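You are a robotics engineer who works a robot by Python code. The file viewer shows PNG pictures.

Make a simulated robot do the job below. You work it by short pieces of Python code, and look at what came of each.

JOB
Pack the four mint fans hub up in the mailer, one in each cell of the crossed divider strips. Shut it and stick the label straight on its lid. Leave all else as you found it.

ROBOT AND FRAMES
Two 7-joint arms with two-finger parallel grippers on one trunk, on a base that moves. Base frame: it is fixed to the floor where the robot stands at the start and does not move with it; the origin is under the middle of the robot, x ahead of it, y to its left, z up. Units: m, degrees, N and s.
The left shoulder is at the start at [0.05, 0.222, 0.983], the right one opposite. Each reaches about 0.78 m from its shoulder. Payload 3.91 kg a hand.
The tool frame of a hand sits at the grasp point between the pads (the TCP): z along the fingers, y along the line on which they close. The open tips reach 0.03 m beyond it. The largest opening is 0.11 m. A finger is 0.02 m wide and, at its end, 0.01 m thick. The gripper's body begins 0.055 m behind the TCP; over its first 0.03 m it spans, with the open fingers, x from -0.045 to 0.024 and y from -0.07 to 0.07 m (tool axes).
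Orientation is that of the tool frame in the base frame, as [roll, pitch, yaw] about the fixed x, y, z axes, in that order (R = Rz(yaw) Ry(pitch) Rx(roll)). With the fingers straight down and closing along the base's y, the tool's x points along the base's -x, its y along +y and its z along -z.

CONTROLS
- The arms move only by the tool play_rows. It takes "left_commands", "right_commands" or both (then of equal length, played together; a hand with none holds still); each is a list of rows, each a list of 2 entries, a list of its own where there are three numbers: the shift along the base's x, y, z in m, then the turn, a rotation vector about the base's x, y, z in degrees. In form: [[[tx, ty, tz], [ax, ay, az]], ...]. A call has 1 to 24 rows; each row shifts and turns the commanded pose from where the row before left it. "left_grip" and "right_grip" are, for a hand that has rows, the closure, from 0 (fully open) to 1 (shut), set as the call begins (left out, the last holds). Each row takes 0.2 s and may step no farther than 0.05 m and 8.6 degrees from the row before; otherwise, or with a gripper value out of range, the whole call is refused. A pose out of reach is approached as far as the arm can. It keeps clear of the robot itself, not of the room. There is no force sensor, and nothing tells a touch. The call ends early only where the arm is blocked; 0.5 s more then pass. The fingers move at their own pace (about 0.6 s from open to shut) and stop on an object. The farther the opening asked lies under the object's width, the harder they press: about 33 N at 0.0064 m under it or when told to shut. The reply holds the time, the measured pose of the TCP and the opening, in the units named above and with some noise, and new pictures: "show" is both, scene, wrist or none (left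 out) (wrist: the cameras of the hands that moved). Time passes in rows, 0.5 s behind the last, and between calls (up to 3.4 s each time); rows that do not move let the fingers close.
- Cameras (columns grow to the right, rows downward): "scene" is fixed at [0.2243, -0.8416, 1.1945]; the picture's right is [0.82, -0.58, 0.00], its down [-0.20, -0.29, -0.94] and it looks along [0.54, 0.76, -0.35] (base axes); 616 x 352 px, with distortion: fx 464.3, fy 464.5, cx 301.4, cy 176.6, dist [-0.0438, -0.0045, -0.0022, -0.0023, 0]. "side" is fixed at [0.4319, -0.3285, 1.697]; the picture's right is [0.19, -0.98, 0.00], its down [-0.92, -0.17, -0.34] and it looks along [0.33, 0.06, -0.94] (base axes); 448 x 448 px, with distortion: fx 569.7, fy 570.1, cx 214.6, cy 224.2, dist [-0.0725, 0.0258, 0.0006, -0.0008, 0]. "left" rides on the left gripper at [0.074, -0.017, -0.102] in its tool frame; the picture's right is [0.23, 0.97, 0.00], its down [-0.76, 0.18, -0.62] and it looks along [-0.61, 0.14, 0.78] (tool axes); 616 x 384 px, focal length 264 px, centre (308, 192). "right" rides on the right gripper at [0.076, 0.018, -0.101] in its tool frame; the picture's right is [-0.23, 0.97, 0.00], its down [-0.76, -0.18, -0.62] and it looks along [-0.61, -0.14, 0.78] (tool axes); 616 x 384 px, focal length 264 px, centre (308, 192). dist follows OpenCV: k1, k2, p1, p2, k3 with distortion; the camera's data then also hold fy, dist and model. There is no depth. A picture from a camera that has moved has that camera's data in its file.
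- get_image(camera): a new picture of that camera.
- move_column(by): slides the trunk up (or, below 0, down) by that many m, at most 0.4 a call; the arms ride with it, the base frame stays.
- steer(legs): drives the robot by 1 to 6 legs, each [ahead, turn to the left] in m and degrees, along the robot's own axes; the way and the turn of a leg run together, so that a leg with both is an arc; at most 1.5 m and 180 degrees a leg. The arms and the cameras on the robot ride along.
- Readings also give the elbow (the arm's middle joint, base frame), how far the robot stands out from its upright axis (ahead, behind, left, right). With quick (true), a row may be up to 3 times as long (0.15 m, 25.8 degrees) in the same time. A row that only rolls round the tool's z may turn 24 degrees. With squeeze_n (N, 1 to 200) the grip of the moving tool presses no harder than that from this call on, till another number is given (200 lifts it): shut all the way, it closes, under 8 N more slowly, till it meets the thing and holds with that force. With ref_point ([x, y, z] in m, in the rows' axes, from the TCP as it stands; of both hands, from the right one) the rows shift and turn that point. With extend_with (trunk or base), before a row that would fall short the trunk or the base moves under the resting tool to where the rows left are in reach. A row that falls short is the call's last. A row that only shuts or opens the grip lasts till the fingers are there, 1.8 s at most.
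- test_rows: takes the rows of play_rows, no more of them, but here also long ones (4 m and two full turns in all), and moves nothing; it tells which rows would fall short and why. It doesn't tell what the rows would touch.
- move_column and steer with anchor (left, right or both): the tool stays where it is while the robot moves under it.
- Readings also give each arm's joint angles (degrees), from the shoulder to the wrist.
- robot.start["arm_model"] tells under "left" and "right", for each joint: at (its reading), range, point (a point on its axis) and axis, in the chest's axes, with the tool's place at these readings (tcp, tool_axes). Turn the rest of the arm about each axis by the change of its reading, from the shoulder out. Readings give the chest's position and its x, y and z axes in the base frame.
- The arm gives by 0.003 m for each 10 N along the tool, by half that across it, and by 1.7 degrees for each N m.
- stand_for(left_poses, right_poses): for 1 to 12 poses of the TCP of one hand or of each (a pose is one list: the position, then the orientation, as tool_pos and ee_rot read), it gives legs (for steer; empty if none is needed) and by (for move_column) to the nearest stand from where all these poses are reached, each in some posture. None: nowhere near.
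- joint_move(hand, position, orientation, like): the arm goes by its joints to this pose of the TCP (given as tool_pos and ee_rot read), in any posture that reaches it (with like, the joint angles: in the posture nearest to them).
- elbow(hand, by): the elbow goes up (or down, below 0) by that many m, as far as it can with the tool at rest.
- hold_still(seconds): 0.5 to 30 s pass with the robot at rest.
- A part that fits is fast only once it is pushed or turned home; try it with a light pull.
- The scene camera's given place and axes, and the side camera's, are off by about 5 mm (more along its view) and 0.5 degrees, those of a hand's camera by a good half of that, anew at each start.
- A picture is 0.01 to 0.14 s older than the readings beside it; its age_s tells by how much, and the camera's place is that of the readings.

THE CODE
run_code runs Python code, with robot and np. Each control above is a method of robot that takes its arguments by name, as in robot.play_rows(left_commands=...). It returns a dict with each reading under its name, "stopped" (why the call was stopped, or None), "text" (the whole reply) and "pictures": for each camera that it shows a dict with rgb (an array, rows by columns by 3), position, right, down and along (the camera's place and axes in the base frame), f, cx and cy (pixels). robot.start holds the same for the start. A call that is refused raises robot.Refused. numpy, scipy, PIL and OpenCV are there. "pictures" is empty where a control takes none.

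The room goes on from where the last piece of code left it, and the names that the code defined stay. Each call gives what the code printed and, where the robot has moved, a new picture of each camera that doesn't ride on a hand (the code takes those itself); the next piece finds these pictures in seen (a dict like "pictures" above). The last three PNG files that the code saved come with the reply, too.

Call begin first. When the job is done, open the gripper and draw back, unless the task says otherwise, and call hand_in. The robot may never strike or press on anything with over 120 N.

Request:
begin()

```text
The code runs in /workdir/runs/start0.
time: 0.0
left_tool_pos: [0.4956, 0.0485, 0.988]
left_ee_rot: [180.0, 0.1, -180.0]
left_opening: 0.1097
left_joint angles: [110.1, 11.9, -83.6, 64.7, -76.2, 107.5, -123.9]
left_elbow: [0.3251, 0.2641, 1.0874]
right_tool_pos: [0.3752, -0.3452, 0.9164]
right_ee_rot: [180.0, 0.0, 180.0]
right_opening: 0.1097
right_joint angles: [84.3, 70.7, -58.5, 109.7, 97.4, -115.2, 40.2]
right_elbow: [0.1635, -0.4972, 0.9814]
trunk travel left (down, up): [-0.225, 0.257]
robot x, y, heading: [-0.0039, -0.003, 0.1]
stands out: [0.543, 0.293, 0.33, 0.565]
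chest position: [0.0003, -0.0005, 0.9834]
chest axes: [[1.0, 0.0, 0.0], [0.0, 1.0, 0.0], [0.0, 0.0, 1.0]]
at 0 s; pictures: scene, side
```

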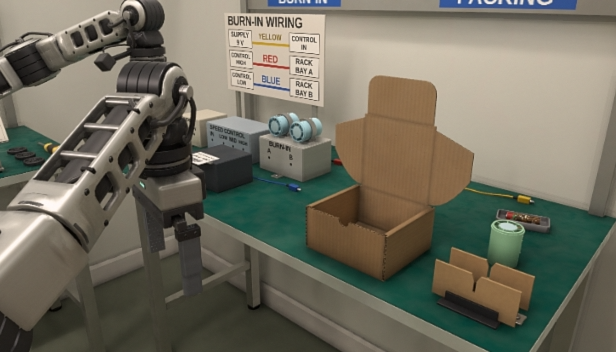

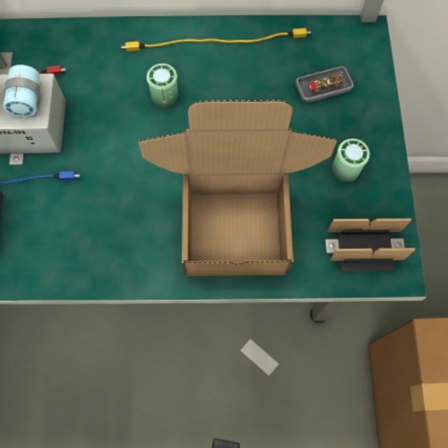

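```python
from PIL import Image
import cv2, json
print(robot.start.keys())
for k,v in robot.start.items():
    if k not in ('pictures','text'): print(k, v)
def save(p,name,s=2,crop=None):
    im=Image.fromarray(p['rgb'] if isinstance(p,dict) else p)
    if crop: im=im.crop(crop)
    im=im.resize((int(im.width*s),int(im.height*s)),Image.LANCZOS); im.save(name)
P=robot.start['pictures']
for k in P: print(k,{a:b for a,b in P[k].items() if a!='rgb'})
save(P['scene'],'scene.png',2.5)
l=robot.get_image(camera='left'); r=robot.get_image(camera='right')
print(l.keys())
save(l['pictures']['left'],'l.png'); save(r['pictures']['right'],'r.png')
```

```text
dict_keys(['stopped', 'text', 'time', 'left_tool_pos', 'left_ee_rot', 'left_opening', 'left_joint angles', 'left_elbow', 'right_tool_pos', 'right_ee_rot', 'right_opening', 'right_joint angles', 'right_elbow', 'trunk travel left (down, up)', 'robot x, y, heading', 'stands out', 'chest position', 'chest axes', 'pictures', 'arm_model'])
stopped None
time 0.0
left_tool_pos [0.4956, 0.0485, 0.988]
left_ee_rot [180.0, 0.1, -180.0]
left_opening 0.1097
left_joint angles [110.1, 11.9, -83.6, 64.7, -76.2, 107.5, -123.9]
left_elbow [0.3251, 0.2641, 1.0874]
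right_tool_pos [0.3752, -0.3452, 0.9164]
right_ee_rot [180.0, 0.0, 180.0]
right_opening 0.1097
right_joint angles [84.3, 70.7, -58.5, 109.7, 97.4, -115.2, 40.2]
right_elbow [0.1635, -0.4972, 0.9814]
trunk travel left (down, up) [-0.225, 0.257]
robot x, y, heading [-0.0039, -0.003, 0.1]
stands out [0.543, 0.293, 0.33, 0.565]
chest position [0.0003, -0.0005, 0.9834]
chest axes [[1.0, 0.0, 0.0], [0.0, 1.0, 0.0], [0.0, 0.0, 1.0]]
arm_model {'left': {'at': [110.07, 11.87, -83.65, 64.7, -76.16, 107.46, -123.93], 'range': [[-66.0, 170.0], [-23.0, 147.0], [-147.0, 147.0], [2.0, 144.0], [-164.0, 164.0], [-115.0, 115.0], [-172.0, 172.0]], 'point': [[0.05, 0.1578, 0.0], [0.05, 0.2222, 0.0], [0.1321, 0.2406, 0.03], [0.3266, 0.264, 0.1034], [0.391, 0.2031, 0.1358], [0.4952, 0.0481, 0.1947], [0.4952, 0.0481, 0.1397]], 'axis': [[0.0, -1.0, 0.0], [-0.3432, 0.0, 0.9393], [-0.9192, -0.2058, -0.3359], [0.3625, -0.1083, -0.9257], [-0.5321, 0.7914, -0.3009], [0.8297, 0.5582, 0.0012], [-0.0016, 0.0002, 1.0]], 'slides': [False, False, False, False, False, False, False], 'tcp': [0.4955, 0.0481, 0.0047], 'tool_axes': [[-1.0, -0.0001, -0.0016], [-0.0001, 1.0, -0.0002], [0.0016, -0.0002, -1.0]]}, 'right': {'at': [84.26, 70.69, -58.47, 109.73, 97.45, -115.16, 40.18], 'range': [[-66.0, 170.0], [-23.0, 147.0], [-147.0, 147.0], [2.0, 144.0], [-164.0, 164.0], [-115.0, 115.0], [-172.0, 172.0]], 'point': [[0.05, -0.1578, 0.0], [0.05, -0.2222, 0.0], [0.0794, -0.3065, -0.003], [0.165, -0.4975, -0.0011], [0.2407, -0.4595, 0.0405], [0.3761, -0.3452, 0.1238], [0.3761, -0.3452, 0.0688]], 'axis': [[0.0, -1.0, 0.0], [-0.1001, 0.0, -0.995], [0.329, -0.9437, -0.0331], [-0.4058, -0.173, 0.8975], [0.6915, 0.5839, 0.4252], [0.6451, -0.7641, 0.0], [0.0, 0.0, -1.0]], 'slides': [False, False, False, False, False, False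, False], 'tcp': [0.3761, -0.3452, -0.0662], 'tool_axes': [[-1.0, 0.0, 0.0], [0.0, 1.0, 0.0], [0.0, 0.0, -1.0]]}}
scene {'position': array([ 0.2243, -0.8416,  1.1945]), 'right': array([ 0.8167, -0.577 ,  0.    ]), 'down': array([-0.2026, -0.2867, -0.9364]), 'along': array([ 0.5403,  0.7647, -0.3511]), 'f': 464.3, 'cx': 301.4, 'cy': 176.6, 'fy': 464.5, 'dist': array([-0.0438, -0.0045, -0.0022, -0.0023,  0.    ]), 'model': 'radial', 'age_s': 0.054}
right {'position': array([ 0.3015, -0.3266,  1.0167]), 'right': array([ 2.275e-01,  9.738e-01, -6.000e-04]), 'down': array([ 0.7623, -0.1776,  0.6224]), 'along': array([ 0.606 , -0.1419, -0.7828]), 'f': 263.7, 'cx': 308.0, 'cy': 192.0, 'age_s': 0.049}
left {'position': array([0.4204, 0.0324, 1.0905]), 'right': array([-2.263e-01,  9.740e-01, -1.000e-04]), 'down': array([0.7611, 0.1769, 0.6241]), 'along': array([ 0.6079,  0.1411, -0.7814]), 'f': 263.7, 'cx': 308.0, 'cy': 192.0, 'age_s': 0.042}
side {'position': array([ 0.4319, -0.3285,  1.697 ]), 'right': array([ 0.1857, -0.9826,  0.    ]), 'down': array([-0.9238, -0.1746, -0.3408]), 'along': array([ 0.3348,  0.0633, -0.9401]), 'f': 569.7, 'cx': 214.6, 'cy': 224.2, 'fy': 570.1, 'dist': array([-0.0725,  0.0258,  0.0006, -0.0008,  0.    ]), 'model': 'radial', 'age_s': 0.079}
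dict_keys(['stopped', 'text', 'taken', 'pictures'])
at 0 s; pictures: scene.png, l.png, r.png
```

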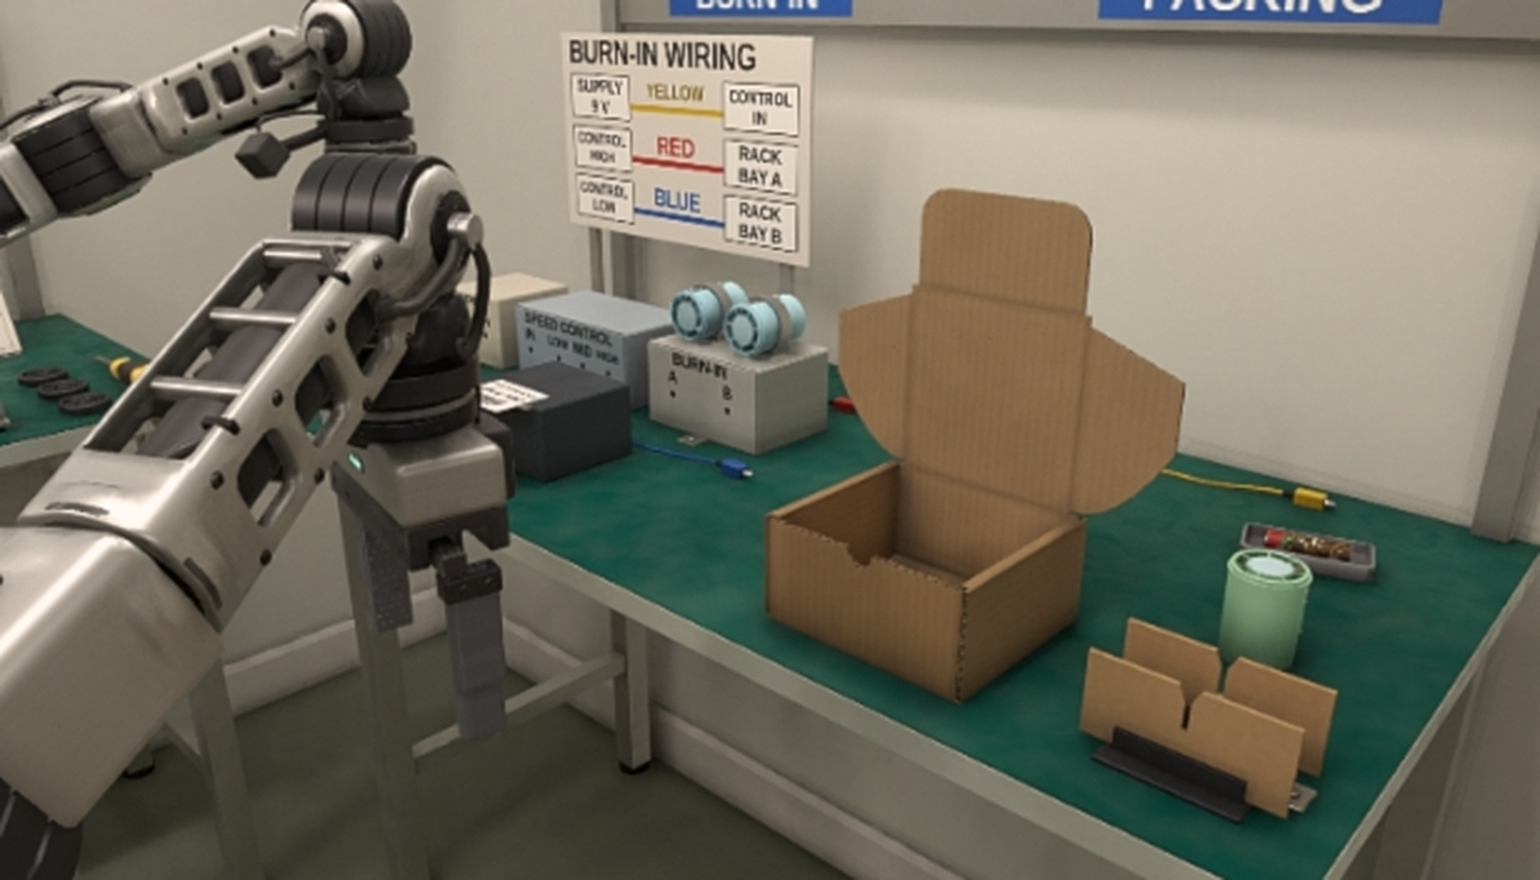

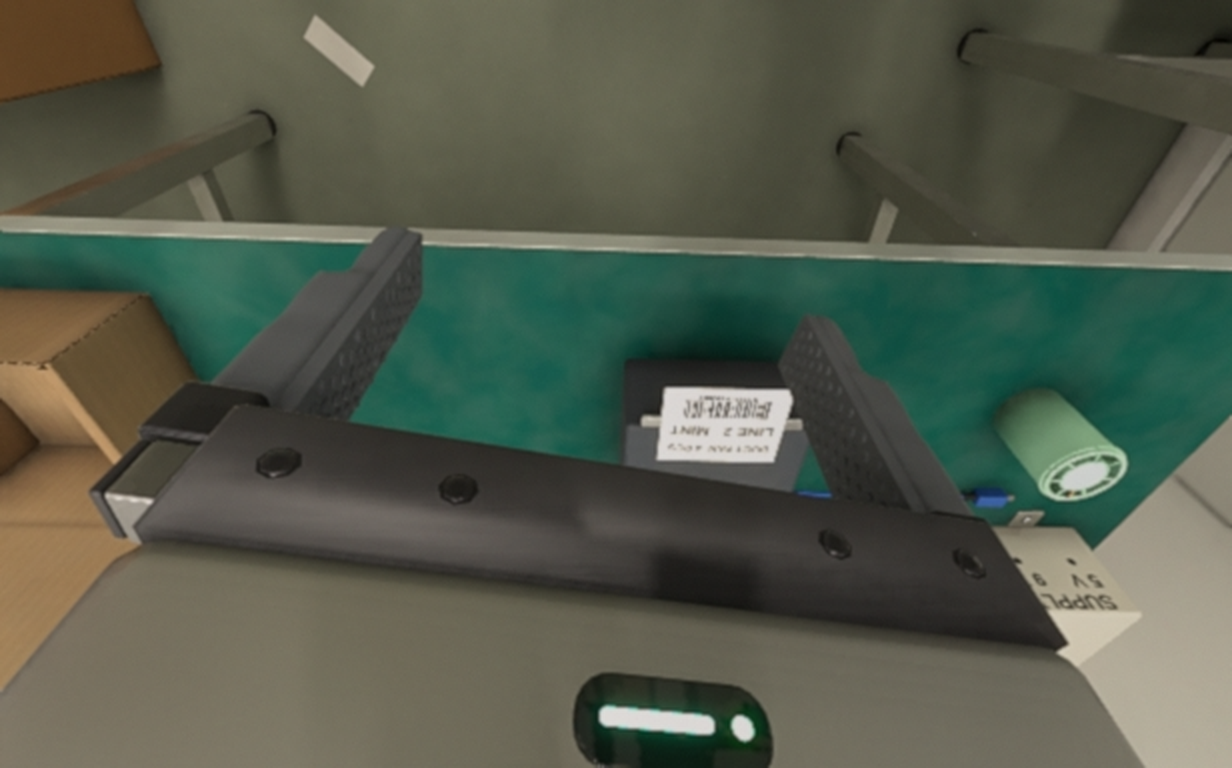

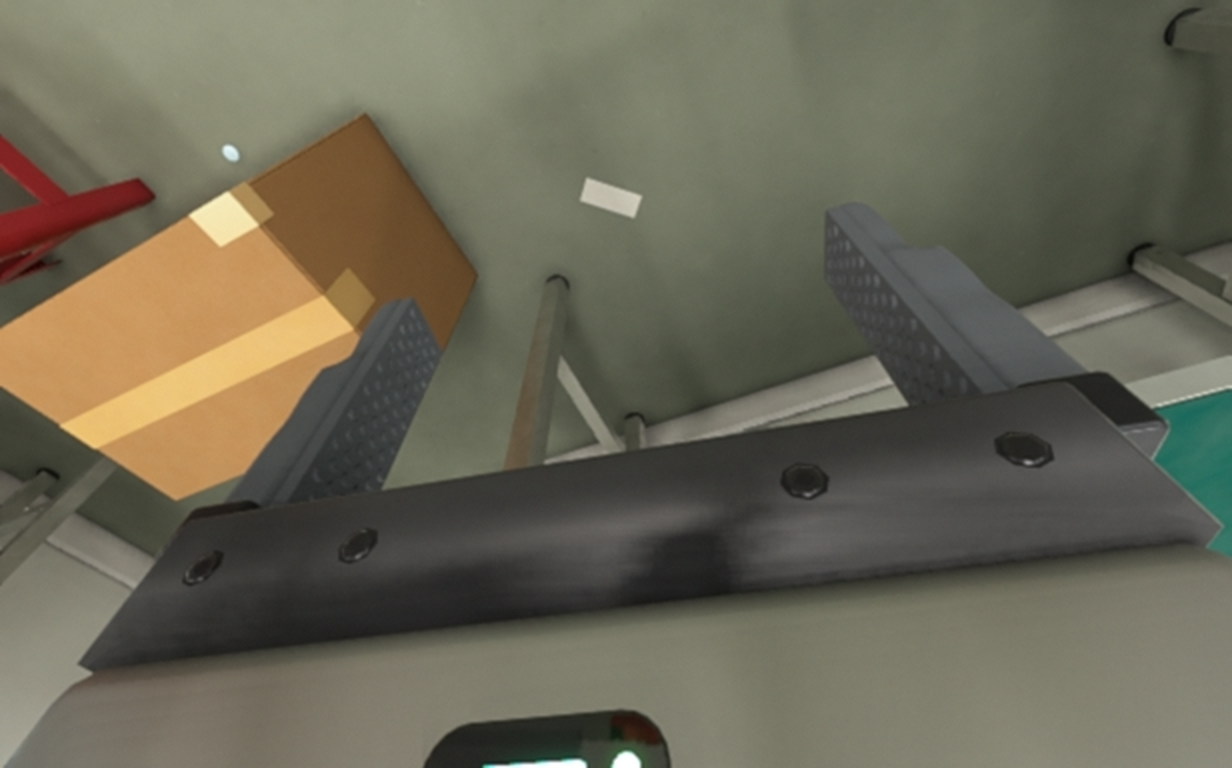

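```python
from scipy.spatial.transform import Rotation as Rot
def Kd(p):
    K=np.array([[p['f'],0,p['cx']],[0,p.get('fy',p['f']),p['cy']],[0,0,1.]])
    return K,np.array(p.get('dist',np.zeros(5)),float)
def Rc(p):
    R=np.array([p['right'],p['down'],p['along']],float)
    u,s,vt=np.linalg.svd(R); return u@vt
def ray(p,uv):
    K,d=Kd(p)
    n=cv2.undistortPoints(np.array([[uv]],float),K,d)[0,0]
    v=Rc(p).T@np.array([n[0],n[1],1.]); return np.array(p['position'],float),v/np.linalg.norm(v)
def onz(p,uv,z):
    o,v=ray(p,uv); return o+v*(z-o[2])/v[2]
def onplane(p,uv,p0,n):
    o,v=ray(p,uv); n=np.array(n,float); return o+v*((np.array(p0)-o)@n)/(v@n)
def proj(p,X):
    K,d=Kd(p); X=np.atleast_2d(np.array(X,float))
    Xc=(X-np.array(p['position']))@Rc(p).T
    uv,_=cv2.projectPoints(Xc,np.zeros(3),np.zeros(3),K,d); return uv[:,0,:].squeeze()
def tri(*obs):
    A=np.zeros((3,3));b=np.zeros(3);rs=[]
    for p,uv in obs:
        o,v=ray(p,uv);M=np.eye(3)-np.outer(v,v);A+=M;b+=M@o;rs.append((o,M))
    X=np.linalg.solve(A,b)
    return X,[float(np.linalg.norm(M@(X-o))) for o,M in rs]
np.set_printoptions(precision=4,suppress=True,linewidth=150)
from PIL import ImageDraw
def zoom(p,name,box,s=6,step=10,pts=None):
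    x0,y0,x1,y1=box
    im=Image.fromarray(p['rgb']).crop(box).resize((int((x1-x0)*s),int((y1-y0)*s)),Image.BICUBIC)
    d=ImageDraw.Draw(im)
    if step:
      for x in range((x0//step+1)*step,x1,step):
        X=(x-x0+.5)*s; d.line([(X,0),(X,8)],fill=(255,255,0)); d.text((X+2,8),str(x),fill=(255,255,0))
        for y in range((y0//step+1)*step,y1,step):
            Y=(y-y0+.5)*s; d.point([(X,Y),(X+1,Y),(X,Y+1),(X-1,Y),(X,Y-1)],fill=(255,0,255))
      for y in range((y0//step+1)*step,y1,step):
        Y=(y-y0+.5)*s; d.line([(0,Y),(8,Y)],fill=(255,255,0)); d.text((10,Y-5),str(y),fill=(255,255,0))
    if pts is not None:
        for u,v in np.atleast_2d(pts):
            X=(u-x0+.5)*s;Y=(v-y0+.5)*s; d.ellipse([X-3,Y-3,X+3,Y+3],outline=(255,0,0))
    im.save(name)
L0=l['pictures']['left'];R0=r['pictures']['right']
zoom(P['side'],'a.png',(120,60,448,310),4.5,20)
zoom(P['scene'],'b.png',(290,60,560,340),4.5,20)
zoom(P['side'],'c.png',(0,0,230,230),5,20)
```

```text
at 0 s; pictures: a.png, b.png, c.png
```

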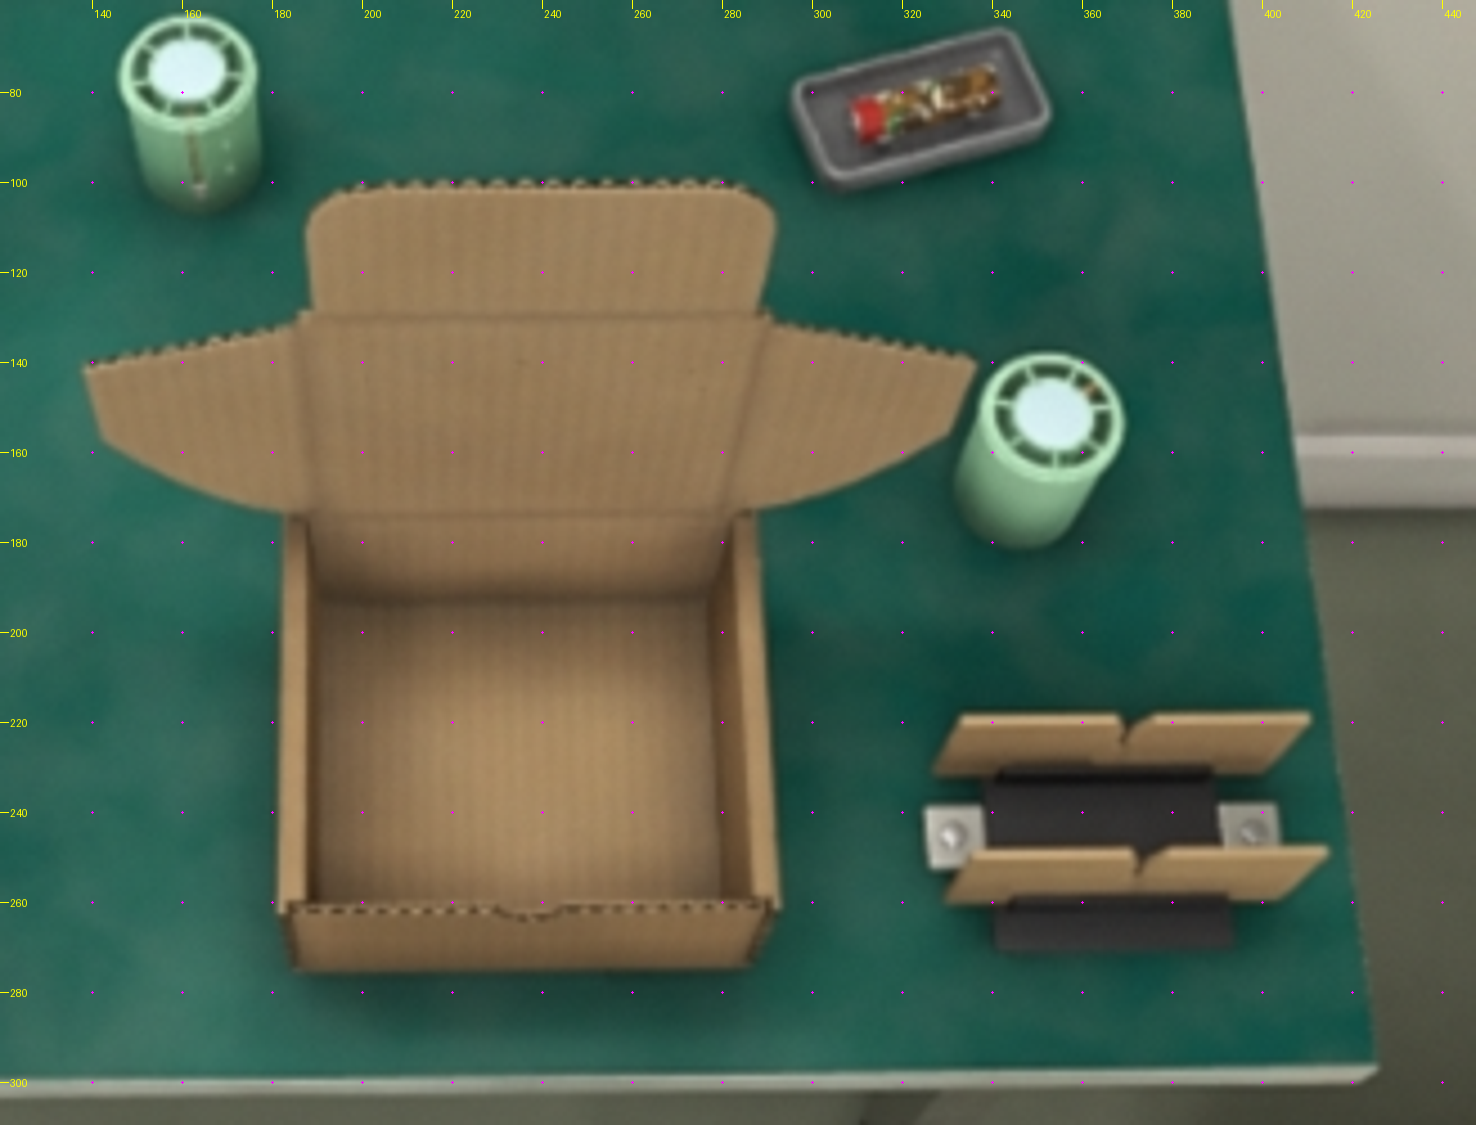

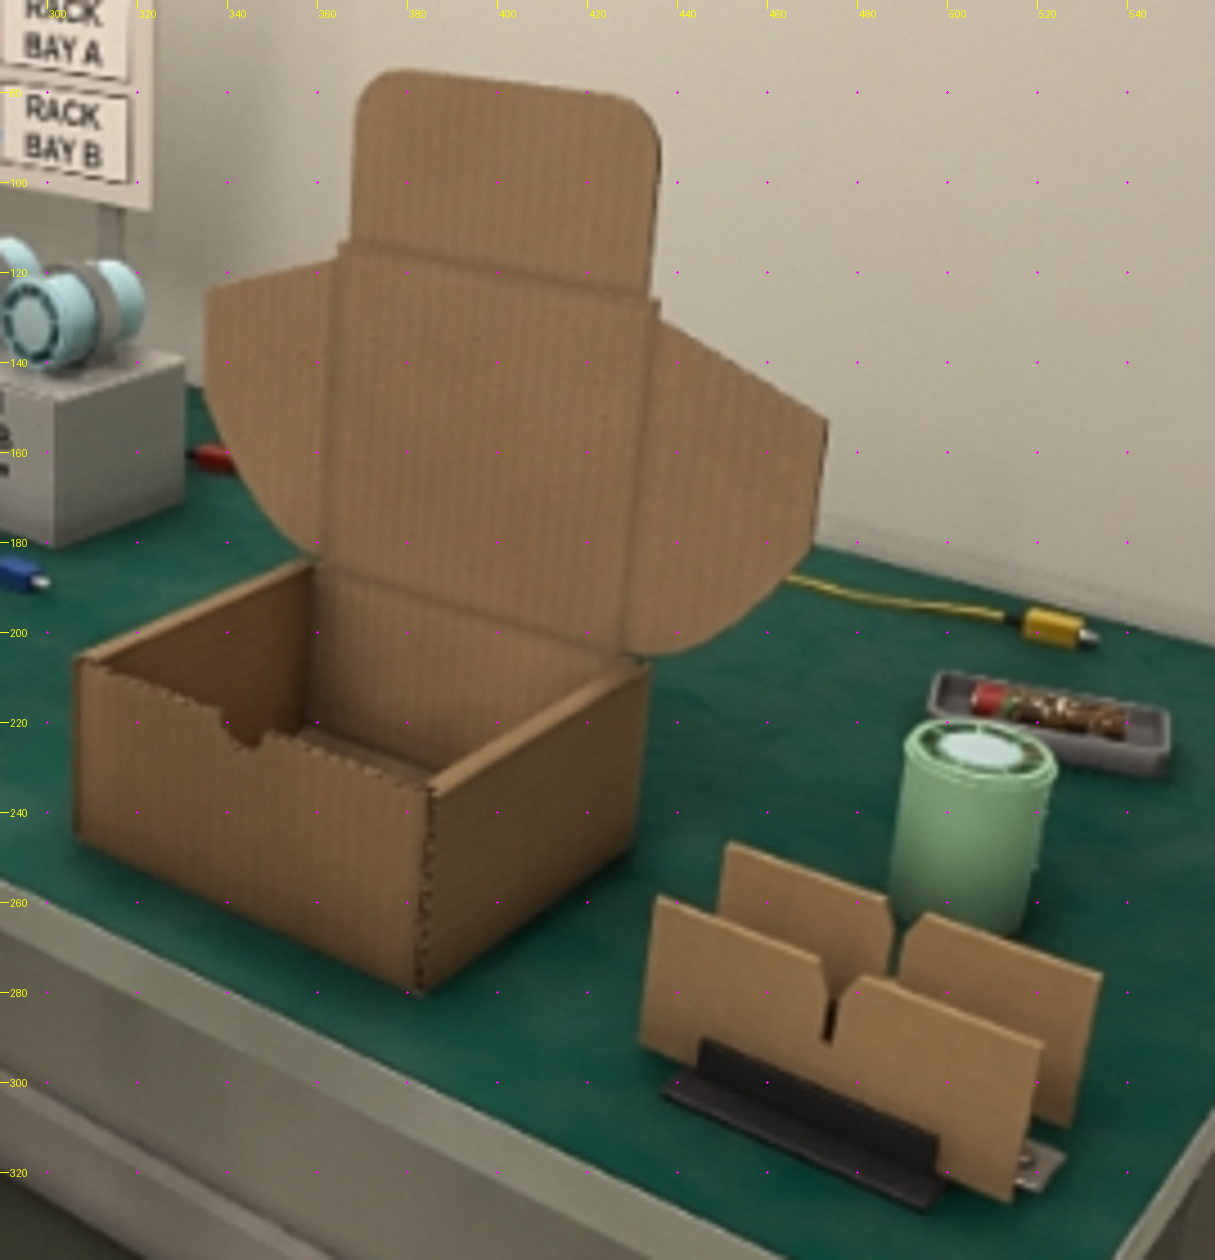

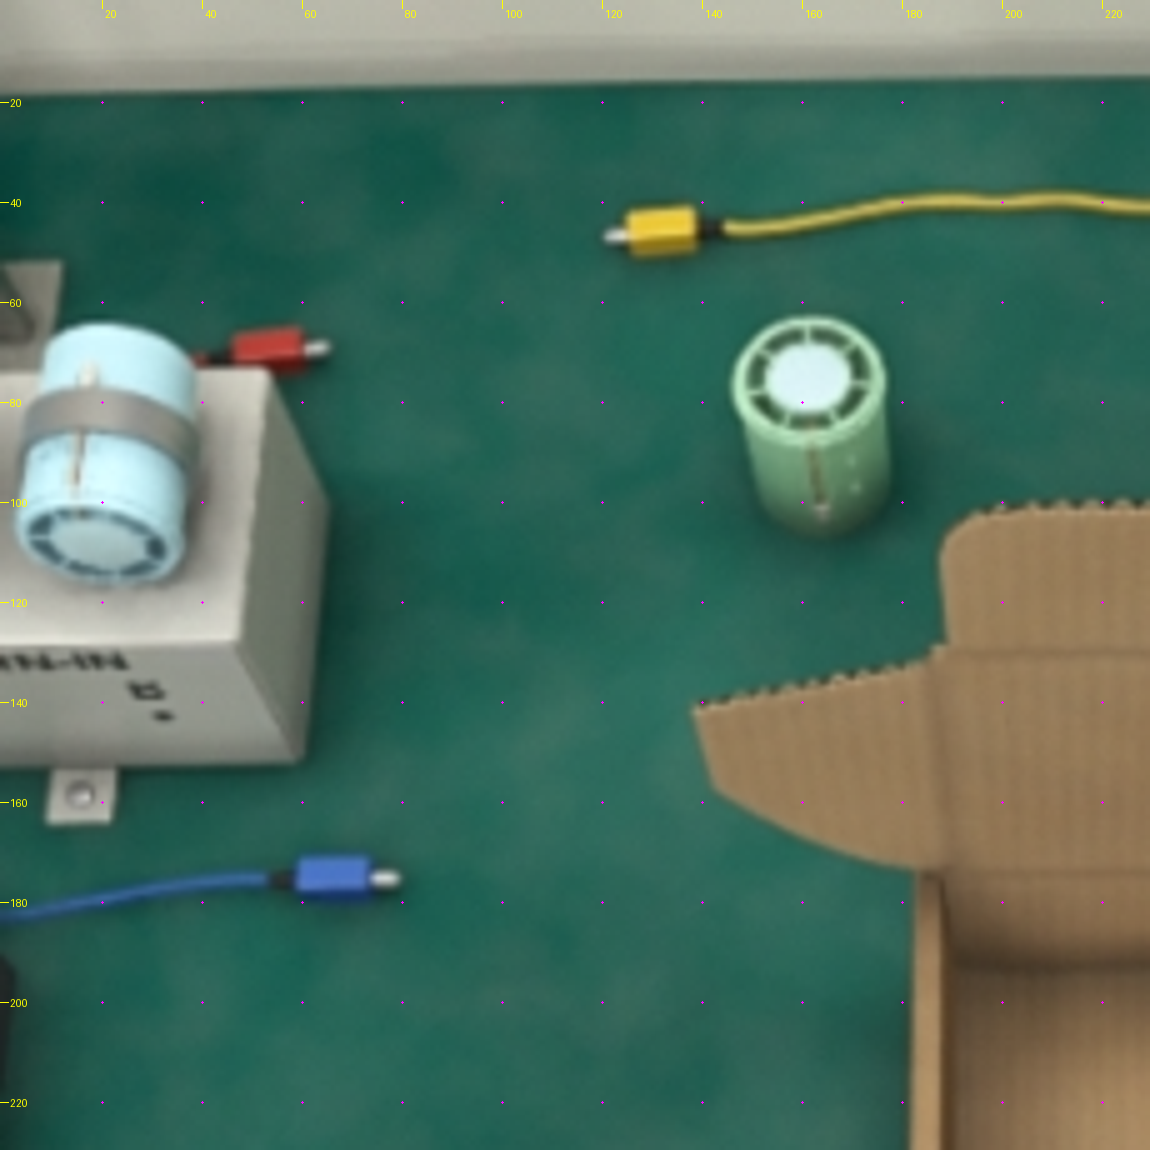

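```python
S,C=P['side'],P['scene']
pts={'box FL top':((181.5,262),(306,205.5)),'box FR top':((292.5,261.5),(386,236)),'box BR top':((287,173),(434,207)),
'box FR bot':((287,274),(383,280.5)),'box FL bot':((185,275),(306,244)),
'lid TL':((186,128.5),(364.5,113)),'lid TR':((290.5,128.5),(436,126)),
'earL tip':((138,141),(335.5,123.5)),'earR tip':((336.5,140),(473.5,153)),
'earL tip2':((142,156),(335,146)),'earR tip2':((330.5,156),(470.5,180)),
'strip1 TL':((335.5,248.5),(435.5,258.5)),'strip1 TR':((414.5,248),(521,291.5)),
'strip2 TL':((333.5,218.7),(451.5,246.5)),'strip2 TR':((410.5,218.3),(534.5,276)),
'strip1 BL':((329.5,260),(431.5,291)),'strip1 BR':((404,259.5),(514,326.5)),
'fan1 top':((353.3,151.5),(507.3,226)),'yellow':((310,32.5),(533,201)),'blue':((79,175),(300,189))}
G={}
for k,(a,b) in pts.items():
    G[k],e=tri((S,a),(C,b)); print(k,G[k],np.round(e,4))
```

```text
box FL top [ 0.6617 -0.2344  0.8593] [0.0013 0.0013]
box FR top [ 0.693  -0.4009  0.8609] [0.0009 0.0009]
box BR top [ 0.8393 -0.3718  0.8602] [0.0013 0.0013]
box FR bot [ 0.6943 -0.4015  0.7811] [0.0003 0.0003]
box FL bot [ 0.6614 -0.2359  0.7833] [0.001 0.001]
lid TL [ 0.8099 -0.2166  1.0026] [0.0003 0.0003]
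lid TR [ 0.8377 -0.3596  1.0034] [0.0009 0.0009]
earL tip [ 0.7958 -0.1483  0.9704] [0.0008 0.0008]
earR tip [ 0.8499 -0.4288  0.9722] [0.0009 0.0009]
earL tip2 [ 0.7953 -0.1488  0.9242] [0.001 0.001]
earR tip2 [ 0.8482 -0.4299  0.9266] [0.0021 0.0021]
strip1 TL [ 0.7333 -0.4668  0.8391] [0.0005 0.0005]
strip1 TR [ 0.757  -0.5911  0.8398] [0.0003 0.0003]
strip2 TL [ 0.7826 -0.4577  0.8392] [0.0004 0.0004]
strip2 TR [ 0.8068 -0.5816  0.8398] [0.0007 0.0007]
strip1 BL [ 0.731  -0.4682  0.7834] [0.0007 0.0007]
strip1 BR [ 0.7548 -0.5922  0.7845] [0.0009 0.0009]
fan1 top [ 0.9059 -0.476   0.846 ] [0.0004 0.0004]
yellow [ 1.1837 -0.3768  0.7861] [0. 0.]
blue [ 0.8036 -0.015   0.7849] [0.0006 0.0006]
at 0 s; pictures: none, as the robot has not moved
```

```python
ST={}
def upd(r):
    for k,v in r.items():
        if k not in('pictures','text'): ST[k]=v
    if r.get('stopped'): print('STOPPED:',r['stopped'])
    return r
upd(robot.start)
def pose(h):
    return np.array(ST[h+'_tool_pos'],float),Rot.from_euler('xyz',ST[h+'_ee_rot'],degrees=True)
def mkrows(p0,R0,p1,R1,step=0.04,ang=8.0,n=None):
    dp=np.array(p1)-p0; rv=(R1*R0.inv()).as_rotvec(degrees=True)
    if n is None: n=int(max(1,np.ceil(np.linalg.norm(dp)/step),np.ceil(np.linalg.norm(rv)/ang)))
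    return [[list(map(float,dp/n)),list(map(float,rv/n))] for i in range(n)]
def play(h,rows,grip=None,**kw):
    r=None
    for i in range(0,len(rows),24):
        a={h+'_commands':rows[i:i+24]}
        if grip is not None: a[h+'_grip']=float(grip)
        r=upd(robot.play_rows(**a,**kw))
        if r.get('stopped'): break
    return r
def goto(h,p=None,R=None,grip=None,step=0.04,ang=8.0,**kw):
    p0,R0=pose(h)
    p=p0 if p is None else np.array(p,float); R=R0 if R is None else R
    r=play(h,mkrows(p0,R0,p,R,step,ang),grip,**kw)
    p1,R1=pose(h)
    print(h,'at',p1,'err mm',np.round((p1-p)*1000,1),'deg',round(np.degrees((R1*R.inv()).magnitude()),1),'open',ST[h+'_opening'],'q',ST[h+'_joint angles'])
    return r
def shift(h,d,rv=(0,0,0),step=0.04,ang=8.,grip=None,**kw):
    r=play(h,mkrows(np.zeros(3),Rot.identity(),np.array(d,float),Rot.from_rotvec(rv,degrees=True),step,ang),grip,**kw)
    print(h,'at',ST[h+'_tool_pos'],ST[h+'_ee_rot'],'open',ST[h+'_opening'])
    return r
Z=[[0,0,0],[0,0,0]]
def grip(h,g,n=1,**kw):
    r=play(h,[Z]*n,g,**kw); print(h,'open',ST[h+'_opening'],ST[h+'_tool_pos']); return r
def img(c):
    return robot.get_image(camera=c)['pictures'][c]
def eul(R): return [float(x) for x in R.as_euler('xyz',degrees=True)]
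DOWN=Rot.from_euler('xyz',[180,0,180],degrees=True)
def Rz(a): return Rot.from_euler('z',a,degrees=True)
def Ry(a): return Rot.from_euler('y',a,degrees=True)
def Rx(a): return Rot.from_euler('x',a,degrees=True)
def flip(p,name,s=2):
    Image.fromarray(p['rgb'][::-1,::-1]).resize((int(616*s),int(384*s)),Image.LANCZOS).save(name)
r=upd(robot.move_column(by=0.22)); print(r['text'])
r=goto('left',[0.5,0.15,1.2],Rz(10)*Ry(-20)*DOWN); print(r['text'])
L1=img('left'); flip(L1,'l1.png')
r=goto('left',[0.42,0.38,1.2],Rz(55)*Ry(-25)*DOWN)
L2=img('left'); flip(L2,'l2.png')
```

```text
time: 3.2
left_tool_pos: [0.4957, 0.0474, 1.2061]
left_ee_rot: [180.0, 0.1, -180.0]
left_opening: 0.1097
left_joint angles: [110.4, 11.7, -83.8, 64.3, -75.9, 107.6, -124.1]
left_elbow: [0.3252, 0.2612, 1.3061]
right_tool_pos: [0.3753, -0.3462, 1.1362]
right_ee_rot: [180.0, 0.0, 180.0]
right_opening: 0.1097
right_joint angles: [84.8, 70.6, -58.7, 109.6, 97.7, -115.4, 40.2]
right_elbow: [0.1653, -0.495, 1.2]
trunk travel left (down, up): [-0.445, 0.037]
robot x, y, heading: [-0.0039, -0.003, 0.1]
stands out: [0.542, 0.293, 0.329, 0.565]
chest position: [-0.0001, -0.0006, 1.2008]
chest axes: [[1.0, 0.0, 0.0], [0.0, 1.0, 0.0], [0.0, 0.0, 1.0]]
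left at [0.5007 0.1496 1.2003] err mm [ 0.7 -0.4  0.3] deg 0.2 open 0.1097 q [115.0, 34.6, -90.3, 93.3, -87.3, 95.1, -112.0]
time: 4.3
left_tool_pos: [0.5007, 0.1496, 1.2003]
left_ee_rot: [-179.8, 20.1, -169.9]
left_opening: 0.1097
left_joint angles: [115.0, 34.6, -90.3, 93.3, -87.3, 95.1, -112.0]
left_elbow: [0.2838, 0.374, 1.3118]
right_tool_pos: [0.3766, -0.3456, 1.1373]
right_ee_rot: [180.0, 0.0, 180.0]
right_opening: 0.1097
right_joint angles: [84.6, 70.8, -58.8, 109.7, 97.5, -115.1, 40.2]
right_elbow: [0.1652, -0.4957, 1.2026]
left joints allow a turn about the tool's z of: [60.0, -280.0]
trunk travel left (down, up): [-0.445, 0.037]
robot x, y, heading: [-0.0039, -0.003, 0.1]
stands out: [0.529, 0.293, 0.436, 0.565]
chest position: [0.0006, -0.0004, 1.2023]
chest axes: [[1.0, 0.0, -0.0001], [0.0, 1.0, -0.0001], [0.0001, 0.0001, 1.0]]
left at [0.4185 0.3818 1.2026] err mm [-1.5  1.8  2.6] deg 0.4 open 0.1097 q [121.6, 67.1, -94.7, 107.9, -96.5, 111.1, -90.8]
at 6 s; pictures: scene, side, l1.png, l2.png
```

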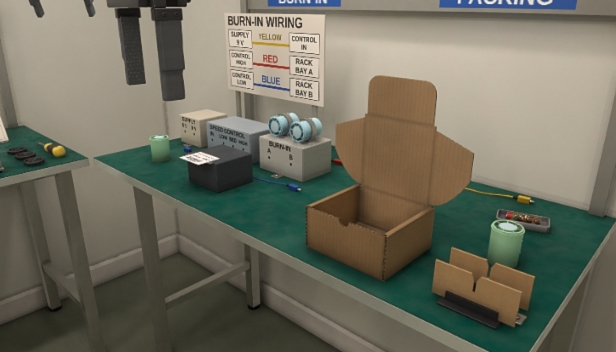

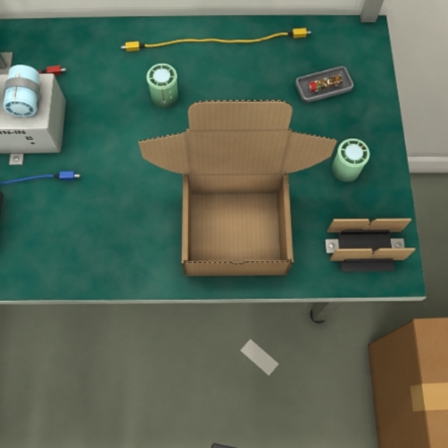

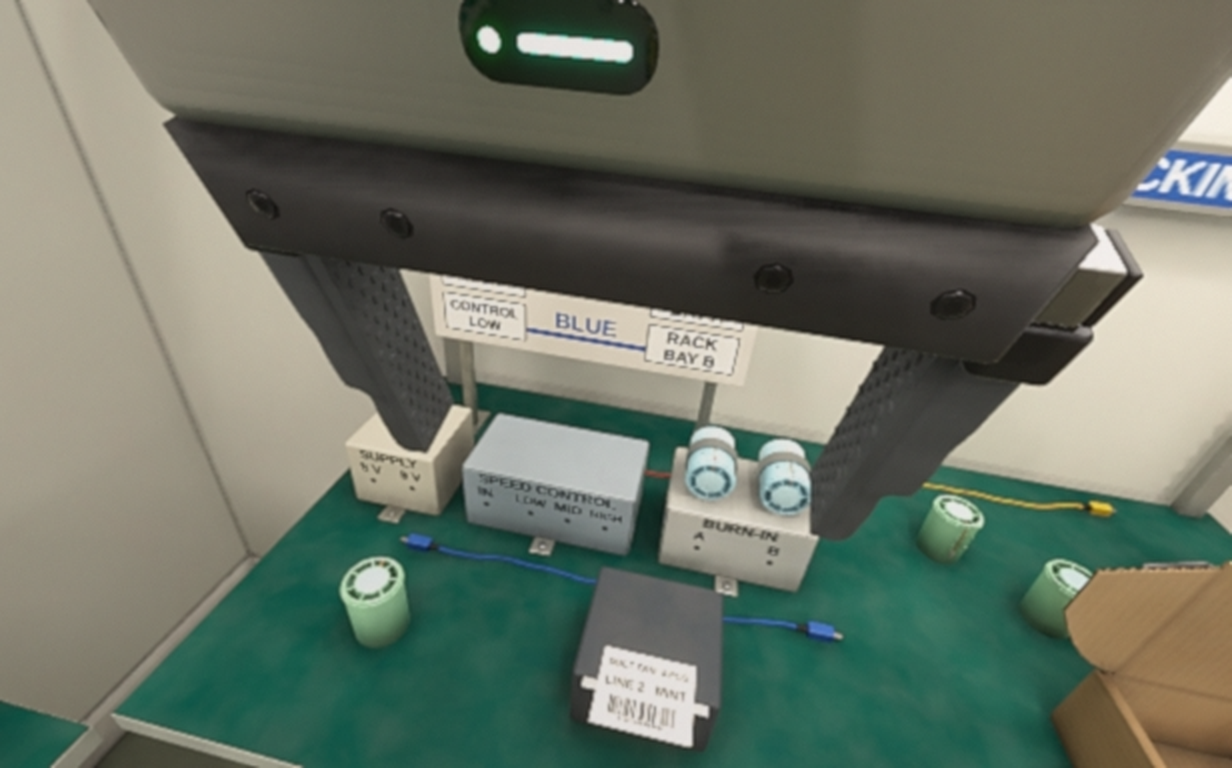

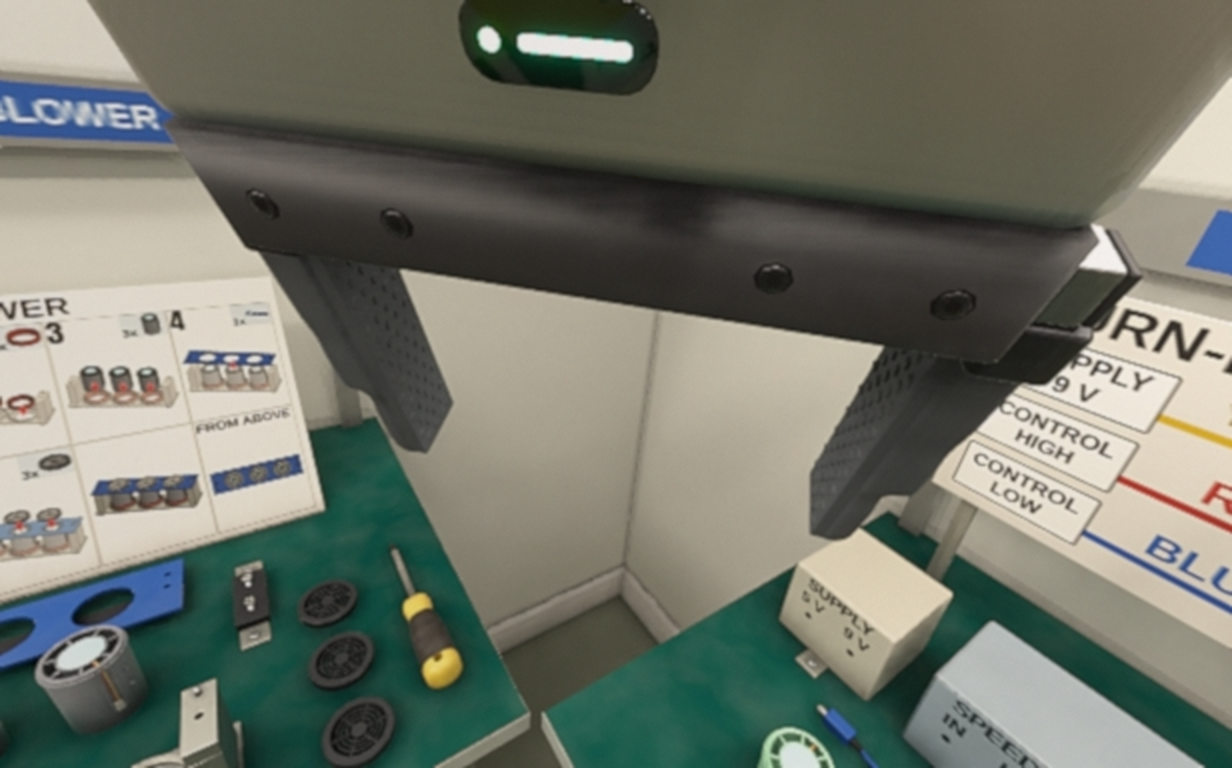

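```python
def unflip(X,Y,s=2): return (615-(X/s-0.25),383-(Y/s-0.25))
TH=10.9; ZT=0.781
O=np.array([0.7505,-0.3031,ZT]); RT=Rz(TH)
def W(u,v=None,w=None):
    x=np.array(u if v is None else [u,v,w],float); return O+RT.apply(x)
def T(X): return RT.inv().apply(np.array(X,float)-O)
for k in G: print(k,T(G[k]))
C1=seen['scene']
print('fan2',T(tri((S,(161.5,75)),(L1,unflip(957,510)))[0]))
print('fan3',T(tri((C1,(159,137.5)),(L1,unflip(373,578)),(L2,unflip(797,752)))[0]))
print('fan4',T(onz(L1,unflip(1072,577),0.846)))
for n,(a,b) in {'labFL':((588,724),(326,226)),}.items(): pass
print('label', [T(tri((L1,unflip(*a)),(L0,(b[0]/2,b[1]/2)))[0]) for a,b in [((588,724),(792,390)),((692,747),(664,387)),((697,662),(657,460)),((605,646),(775,461))]])
print('edge',T(onz(S,(425,297),ZT)),T(onz(S,(0,300),ZT)),T(onz(S,(388,16),ZT)))
print('floor box',T(onz(S,(370,345),0)),T(onz(S,(318,316),0)), T(onz(C1,(254,305),0)),T(onz(R0,(365/2,115/2),0)),T(onz(R0,(477/2,273/2),0)))
print('legs',T(onz(L0,(850/2,147/2),0)),T(onz(L0,(975/2,47/2),0)),T(onz(L0,(262/2,125/2),0)))
AM=robot.start['arm_model']
def fk(h,q):
    m=AM[h]; R=np.eye(3); t=np.zeros(3); pts=[];axs=[]
    for i in range(7):
        a=np.array(m['axis'][i]); a=a/np.linalg.norm(a); p=np.array(m['point'][i])
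        pts.append(R@p+t); axs.append(R@a)
        Ri=Rot.from_rotvec(a*np.radians(q[i]-m['at'][i])).as_matrix()
        t=R@(p-Ri@p)+t; R=R@Ri
    return R@np.array(m['tcp'])+t, R@np.array(m['tool_axes']).T, np.array(pts),np.array(axs)
def chest(): return np.array(ST['chest position']),np.array(ST['chest axes']).T
for h in('left','right'):
    p,R,pts,_=fk(h,ST[h+'_joint angles']); c,Rch=chest(); print(c+Rch@p,ST[h+'_tool_pos'],eul(Rot.from_matrix(Rch@R)),ST[h+'_ee_rot'])
print(T([0,0,0]))
```

```text
box FL top [-0.0742  0.0842  0.0783]
box FR top [-0.0749 -0.0852  0.0799]
box BR top [ 0.0743 -0.0842  0.0792]
box FR bot [-0.0738 -0.086   0.0001]
box FL bot [-0.0748  0.0828  0.0023]
lid TL [0.0747 0.0737 0.2216]
lid TR [ 0.0749 -0.0719  0.2224]
earL tip [0.0738 0.1435 0.1894]
earR tip [ 0.0738 -0.1422  0.1912]
earL tip2 [0.0732 0.143  0.1432]
earR tip2 [ 0.072  -0.1429  0.1456]
strip1 TL [-0.0479 -0.1575  0.0581]
strip1 TR [-0.048  -0.2841  0.0588]
strip2 TL [ 0.0023 -0.1579  0.0582]
strip2 TR [ 0.0026 -0.2841  0.0588]
strip1 BL [-0.0503 -0.1585  0.0024]
strip1 BR [-0.0505 -0.2847  0.0035]
fan1 top [ 0.1199 -0.1991  0.065 ]
yellow [ 0.4114 -0.1543  0.0051]
blue [0.1067 0.2729 0.0039]
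fan2 [0.2746 0.1277 0.0609]
fan3 [0.0158 0.7364 0.0563]
fan4 [0.1955 0.0408 0.065 ]
label [array([-0.0662,  0.5038,  0.0668]), array([-0.0642,  0.4268,  0.0665]), array([0.003 , 0.4278, 0.0629]), array([-0.0062,  0.5054,  0.0694])]
edge [-0.1146 -0.3131  0.    ] [-0.1171  0.3881  0.    ] [ 0.458 -0.316  0.   ]
floor box [-0.0849 -0.4266 -0.781 ] [ 0.0031 -0.2767 -0.781 ] [ 0.4247  0.8506 -0.781 ] [-0.4365 -0.4245 -0.781 ] [-0.1    -0.4141 -0.781 ]
legs [ 0.0021  0.8577 -0.781 ] [-0.1694  1.0246 -0.781 ] [ 0.0057 -0.2715 -0.781 ]
[0.4191 0.3804 1.2027] [0.4185, 0.3818, 1.2026] [179.75779380469837, 24.782067494793488, -125.31423922331945] [179.8, 24.7, -125.2]
[ 0.3764 -0.3463  1.137 ] [0.3765, -0.3459, 1.1371] [-179.9786880835696, -0.032588550623086715, -179.98310432374277] [180.0, 0.0, 180.0]
[-0.6796  0.4395 -0.781 ]
at 6 s; pictures: none, as the robot has not moved
```

```python
def ik(h,p,R,q0,iters=80,c=None,Rch=None):
    if c is None: c,Rch=chest()
    pt=Rch.T@(np.array(p)-c); Rt=Rch.T@R.as_matrix()
    lim=np.array(AM[h]['range']); q=np.clip(np.array(q0,float),lim[:,0]+1,lim[:,1]-1)
    for it in range(iters):
        x,Rm,pts,axs=fk(h,q)
        e=np.r_[pt-x,0.3*Rot.from_matrix(Rt@Rm.T).as_rotvec()]
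        if np.linalg.norm(e)<2e-4: break
        J=np.vstack([np.cross(axs,x-pts).T,0.3*axs.T])
        w=np.ones(7)
        for k in range(3):
            Jw=J*w
            dq=w*(Jw.T@np.linalg.solve(Jw@Jw.T+1e-4*np.eye(6),e))
            dq=np.degrees(dq); m=np.abs(dq).max()
            if m>12: dq*=12/m
            bad=((q+dq<lim[:,0]+1)|(q+dq>lim[:,1]-1))&(w>0)
            if not bad.any(): break
            w[bad]=0
        q=np.clip(q+dq,lim[:,0]+1,lim[:,1]-1)
    return q,float(np.linalg.norm(e))
def Rtool(z,y):
    z=np.array(z,float);z/=np.linalg.norm(z);y=np.array(y,float);y=y-z*(y@z);y/=np.linalg.norm(y)
    return RT*Rot.from_matrix(np.array([np.cross(y,z),y,z]).T)
goto('left',[0.33,0.2,1.2],DOWN)
goto('right',[0.33,-0.22,1.2],DOWN)
print(ST['stands out'],ST['left_elbow'],ST['right_elbow'])
R1=img('right'); flip(R1,'r1.png')
```

```text
left at [0.3304 0.1985 1.1989] err mm [ 0.4 -1.5 -1.1] deg 0.1 open 0.1097 q [120.4, 53.3, -86.1, 117.6, -60.0, 105.7, -111.0]
right at [ 0.33   -0.2195  1.1984] err mm [ 0.   0.5 -1.6] deg 0.2 open 0.1097 q [110.7, 56.2, -74.6, 118.2, 117.1, -112.2, 69.0]
[0.376, 0.293, 0.51, 0.524] [0.217, 0.4475, 1.3024] [0.2189, -0.458, 1.2706]
at 9 s; pictures: scene, side, r1.png
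```

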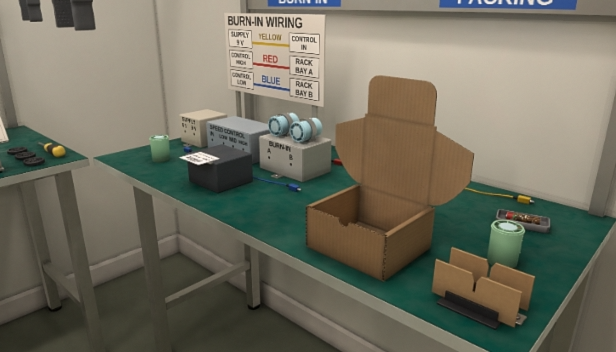

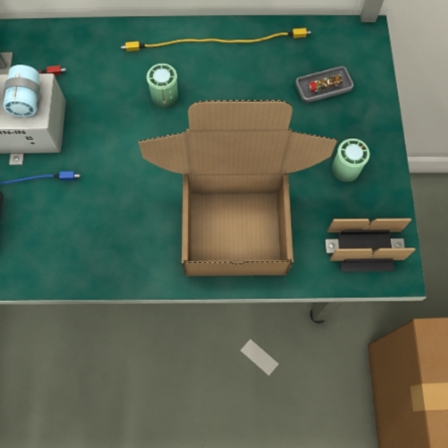

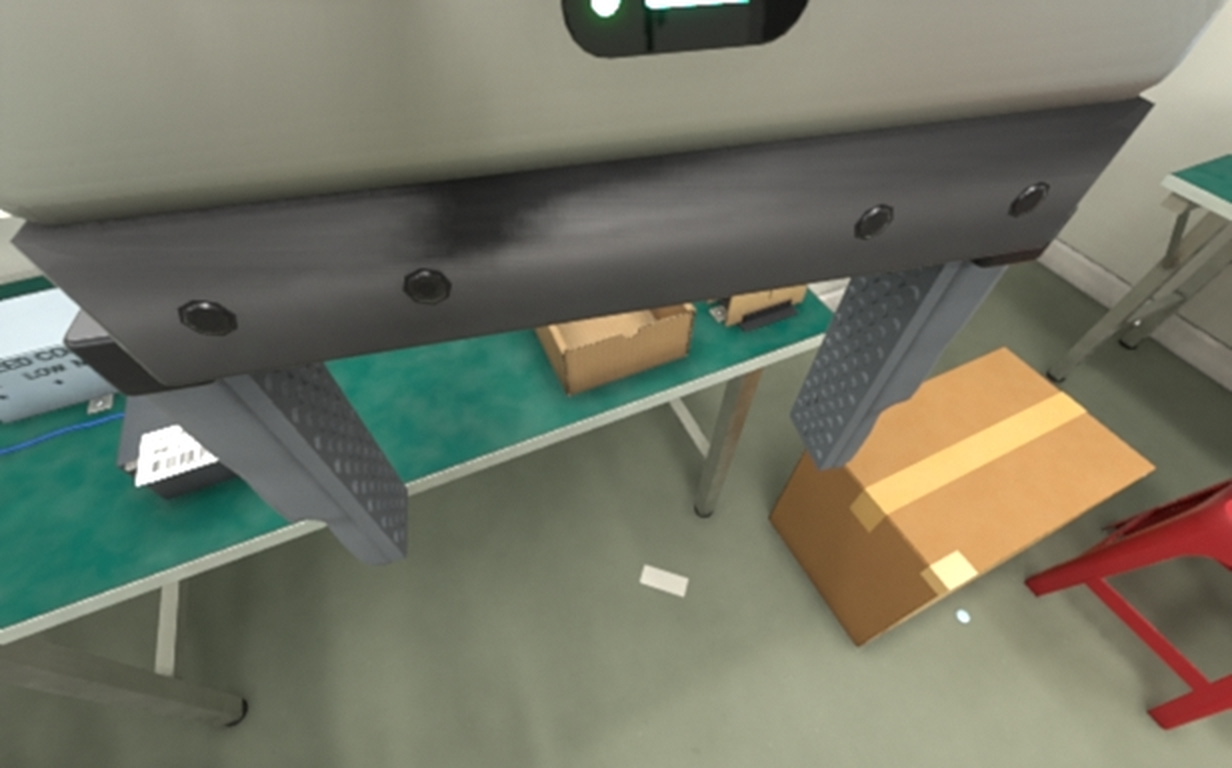

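```python
def base(): 
    c,R=chest(); return c,np.degrees(np.arctan2(R[1,0],R[0,0]))
def drive_to(u,v,hd=0,back=False):
    c,h=base(); t=W(u,v,0); d=t[:2]-c[:2]; a=np.degrees(np.arctan2(d[1],d[0])); L=float(np.linalg.norm(d))
    if back: a+=180; L=-L
    wrap=lambda x: float((x+180)%360-180)
    legs=[[0,wrap(a-h)],[L,0],[0,wrap(TH+hd-a)]]
    print(legs); r=upd(robot.steer(legs=legs)); c,h=base(); print(T(c),h-TH,ST['robot x, y, heading']); return r
drive_to(-0.55,-0.02)
r=upd(robot.steer(legs=[[0.12,0]])); c,h=base(); print(T(c),h-TH); print(r['text'])
```

```text
[[0, -63.39378946654112], [0.47784246235882644, 0], [0, 74.29378946654111]]
[-0.5497 -0.0184  0.4231] -0.04628457440659517 [0.2101, -0.4246, 11.1]
[-0.4296 -0.0184  0.4225] 0.023396895745475987
time: 19.9
left_tool_pos: [0.6182, -0.1437, 1.1977]
left_ee_rot: [-179.9, 0.0, -169.0]
left_opening: 0.1097
left_joint angles: [120.1, 53.5, -85.9, 117.7, -60.1, 105.7, -110.9]
left_elbow: [0.4571, 0.0799, 1.3016]
right_tool_pos: [0.697, -0.5564, 1.1974]
right_ee_rot: [180.0, 0.0, -169.1]
right_opening: 0.1097
right_joint angles: [110.4, 56.2, -74.4, 118.2, 117.1, -112.1, 68.9]
right_elbow: [0.6297, -0.8112, 1.27]
trunk travel left (down, up): [-0.445, 0.038]
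robot x, y, heading: [0.3323, -0.4032, 11.0]
stands out: [0.376, 0.293, 0.51, 0.525]
chest position: [0.3321, -0.4024, 1.2035]
chest axes: [[0.9819, 0.1895, -0.0005], [-0.1895, 0.9819, 0.0], [0.0005, 0.0001, 1.0]]
at 20 s; pictures: scene, side
```

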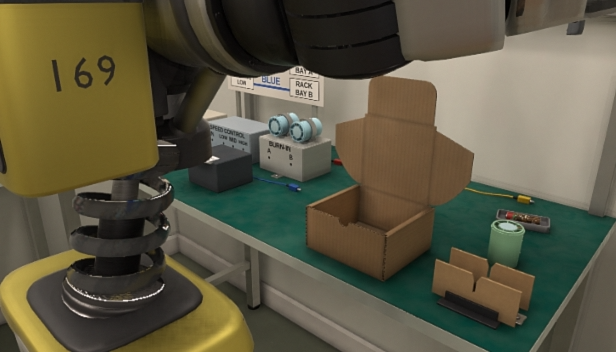

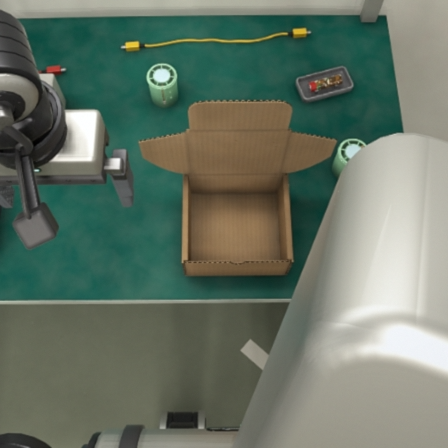

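```python
r=upd(robot.move_column(by=-0.12)); print(ST['chest position'])
def gT(h,p,R=None,**kw):
    r=goto(h,W(p) if p is not None else None,R,**kw); print('   T:',T(ST[h+'_tool_pos'])); return r
DT=RT*DOWN
gT('right',[-0.10,-0.22,0.15],DT)
R2=img('right'); flip(R2,'r1.png')
gT('right',[-0.07,-0.22,0.11],DT)
R3=img('right'); flip(R3,'r2.png')
```

```text
[0.3325, -0.4031, 1.0862]
right at [ 0.6935 -0.5368  0.93  ] err mm [-0.4  1.2 -1. ] deg 0.0 open 0.1097 q [96.7, 59.1, -88.9, 130.2, 97.1, -93.0, 71.4]
   T: [-0.1002 -0.2187  0.149 ]
right at [ 0.724  -0.5335  0.89  ] err mm [ 0.6 -1.1 -1. ] deg 0.1 open 0.1097 q [91.3, 56.7, -91.9, 123.9, 90.1, -88.9, 67.2]
   T: [-0.0696 -0.2212  0.109 ]
at 24 s; pictures: scene, side, r1.png, r2.png
```

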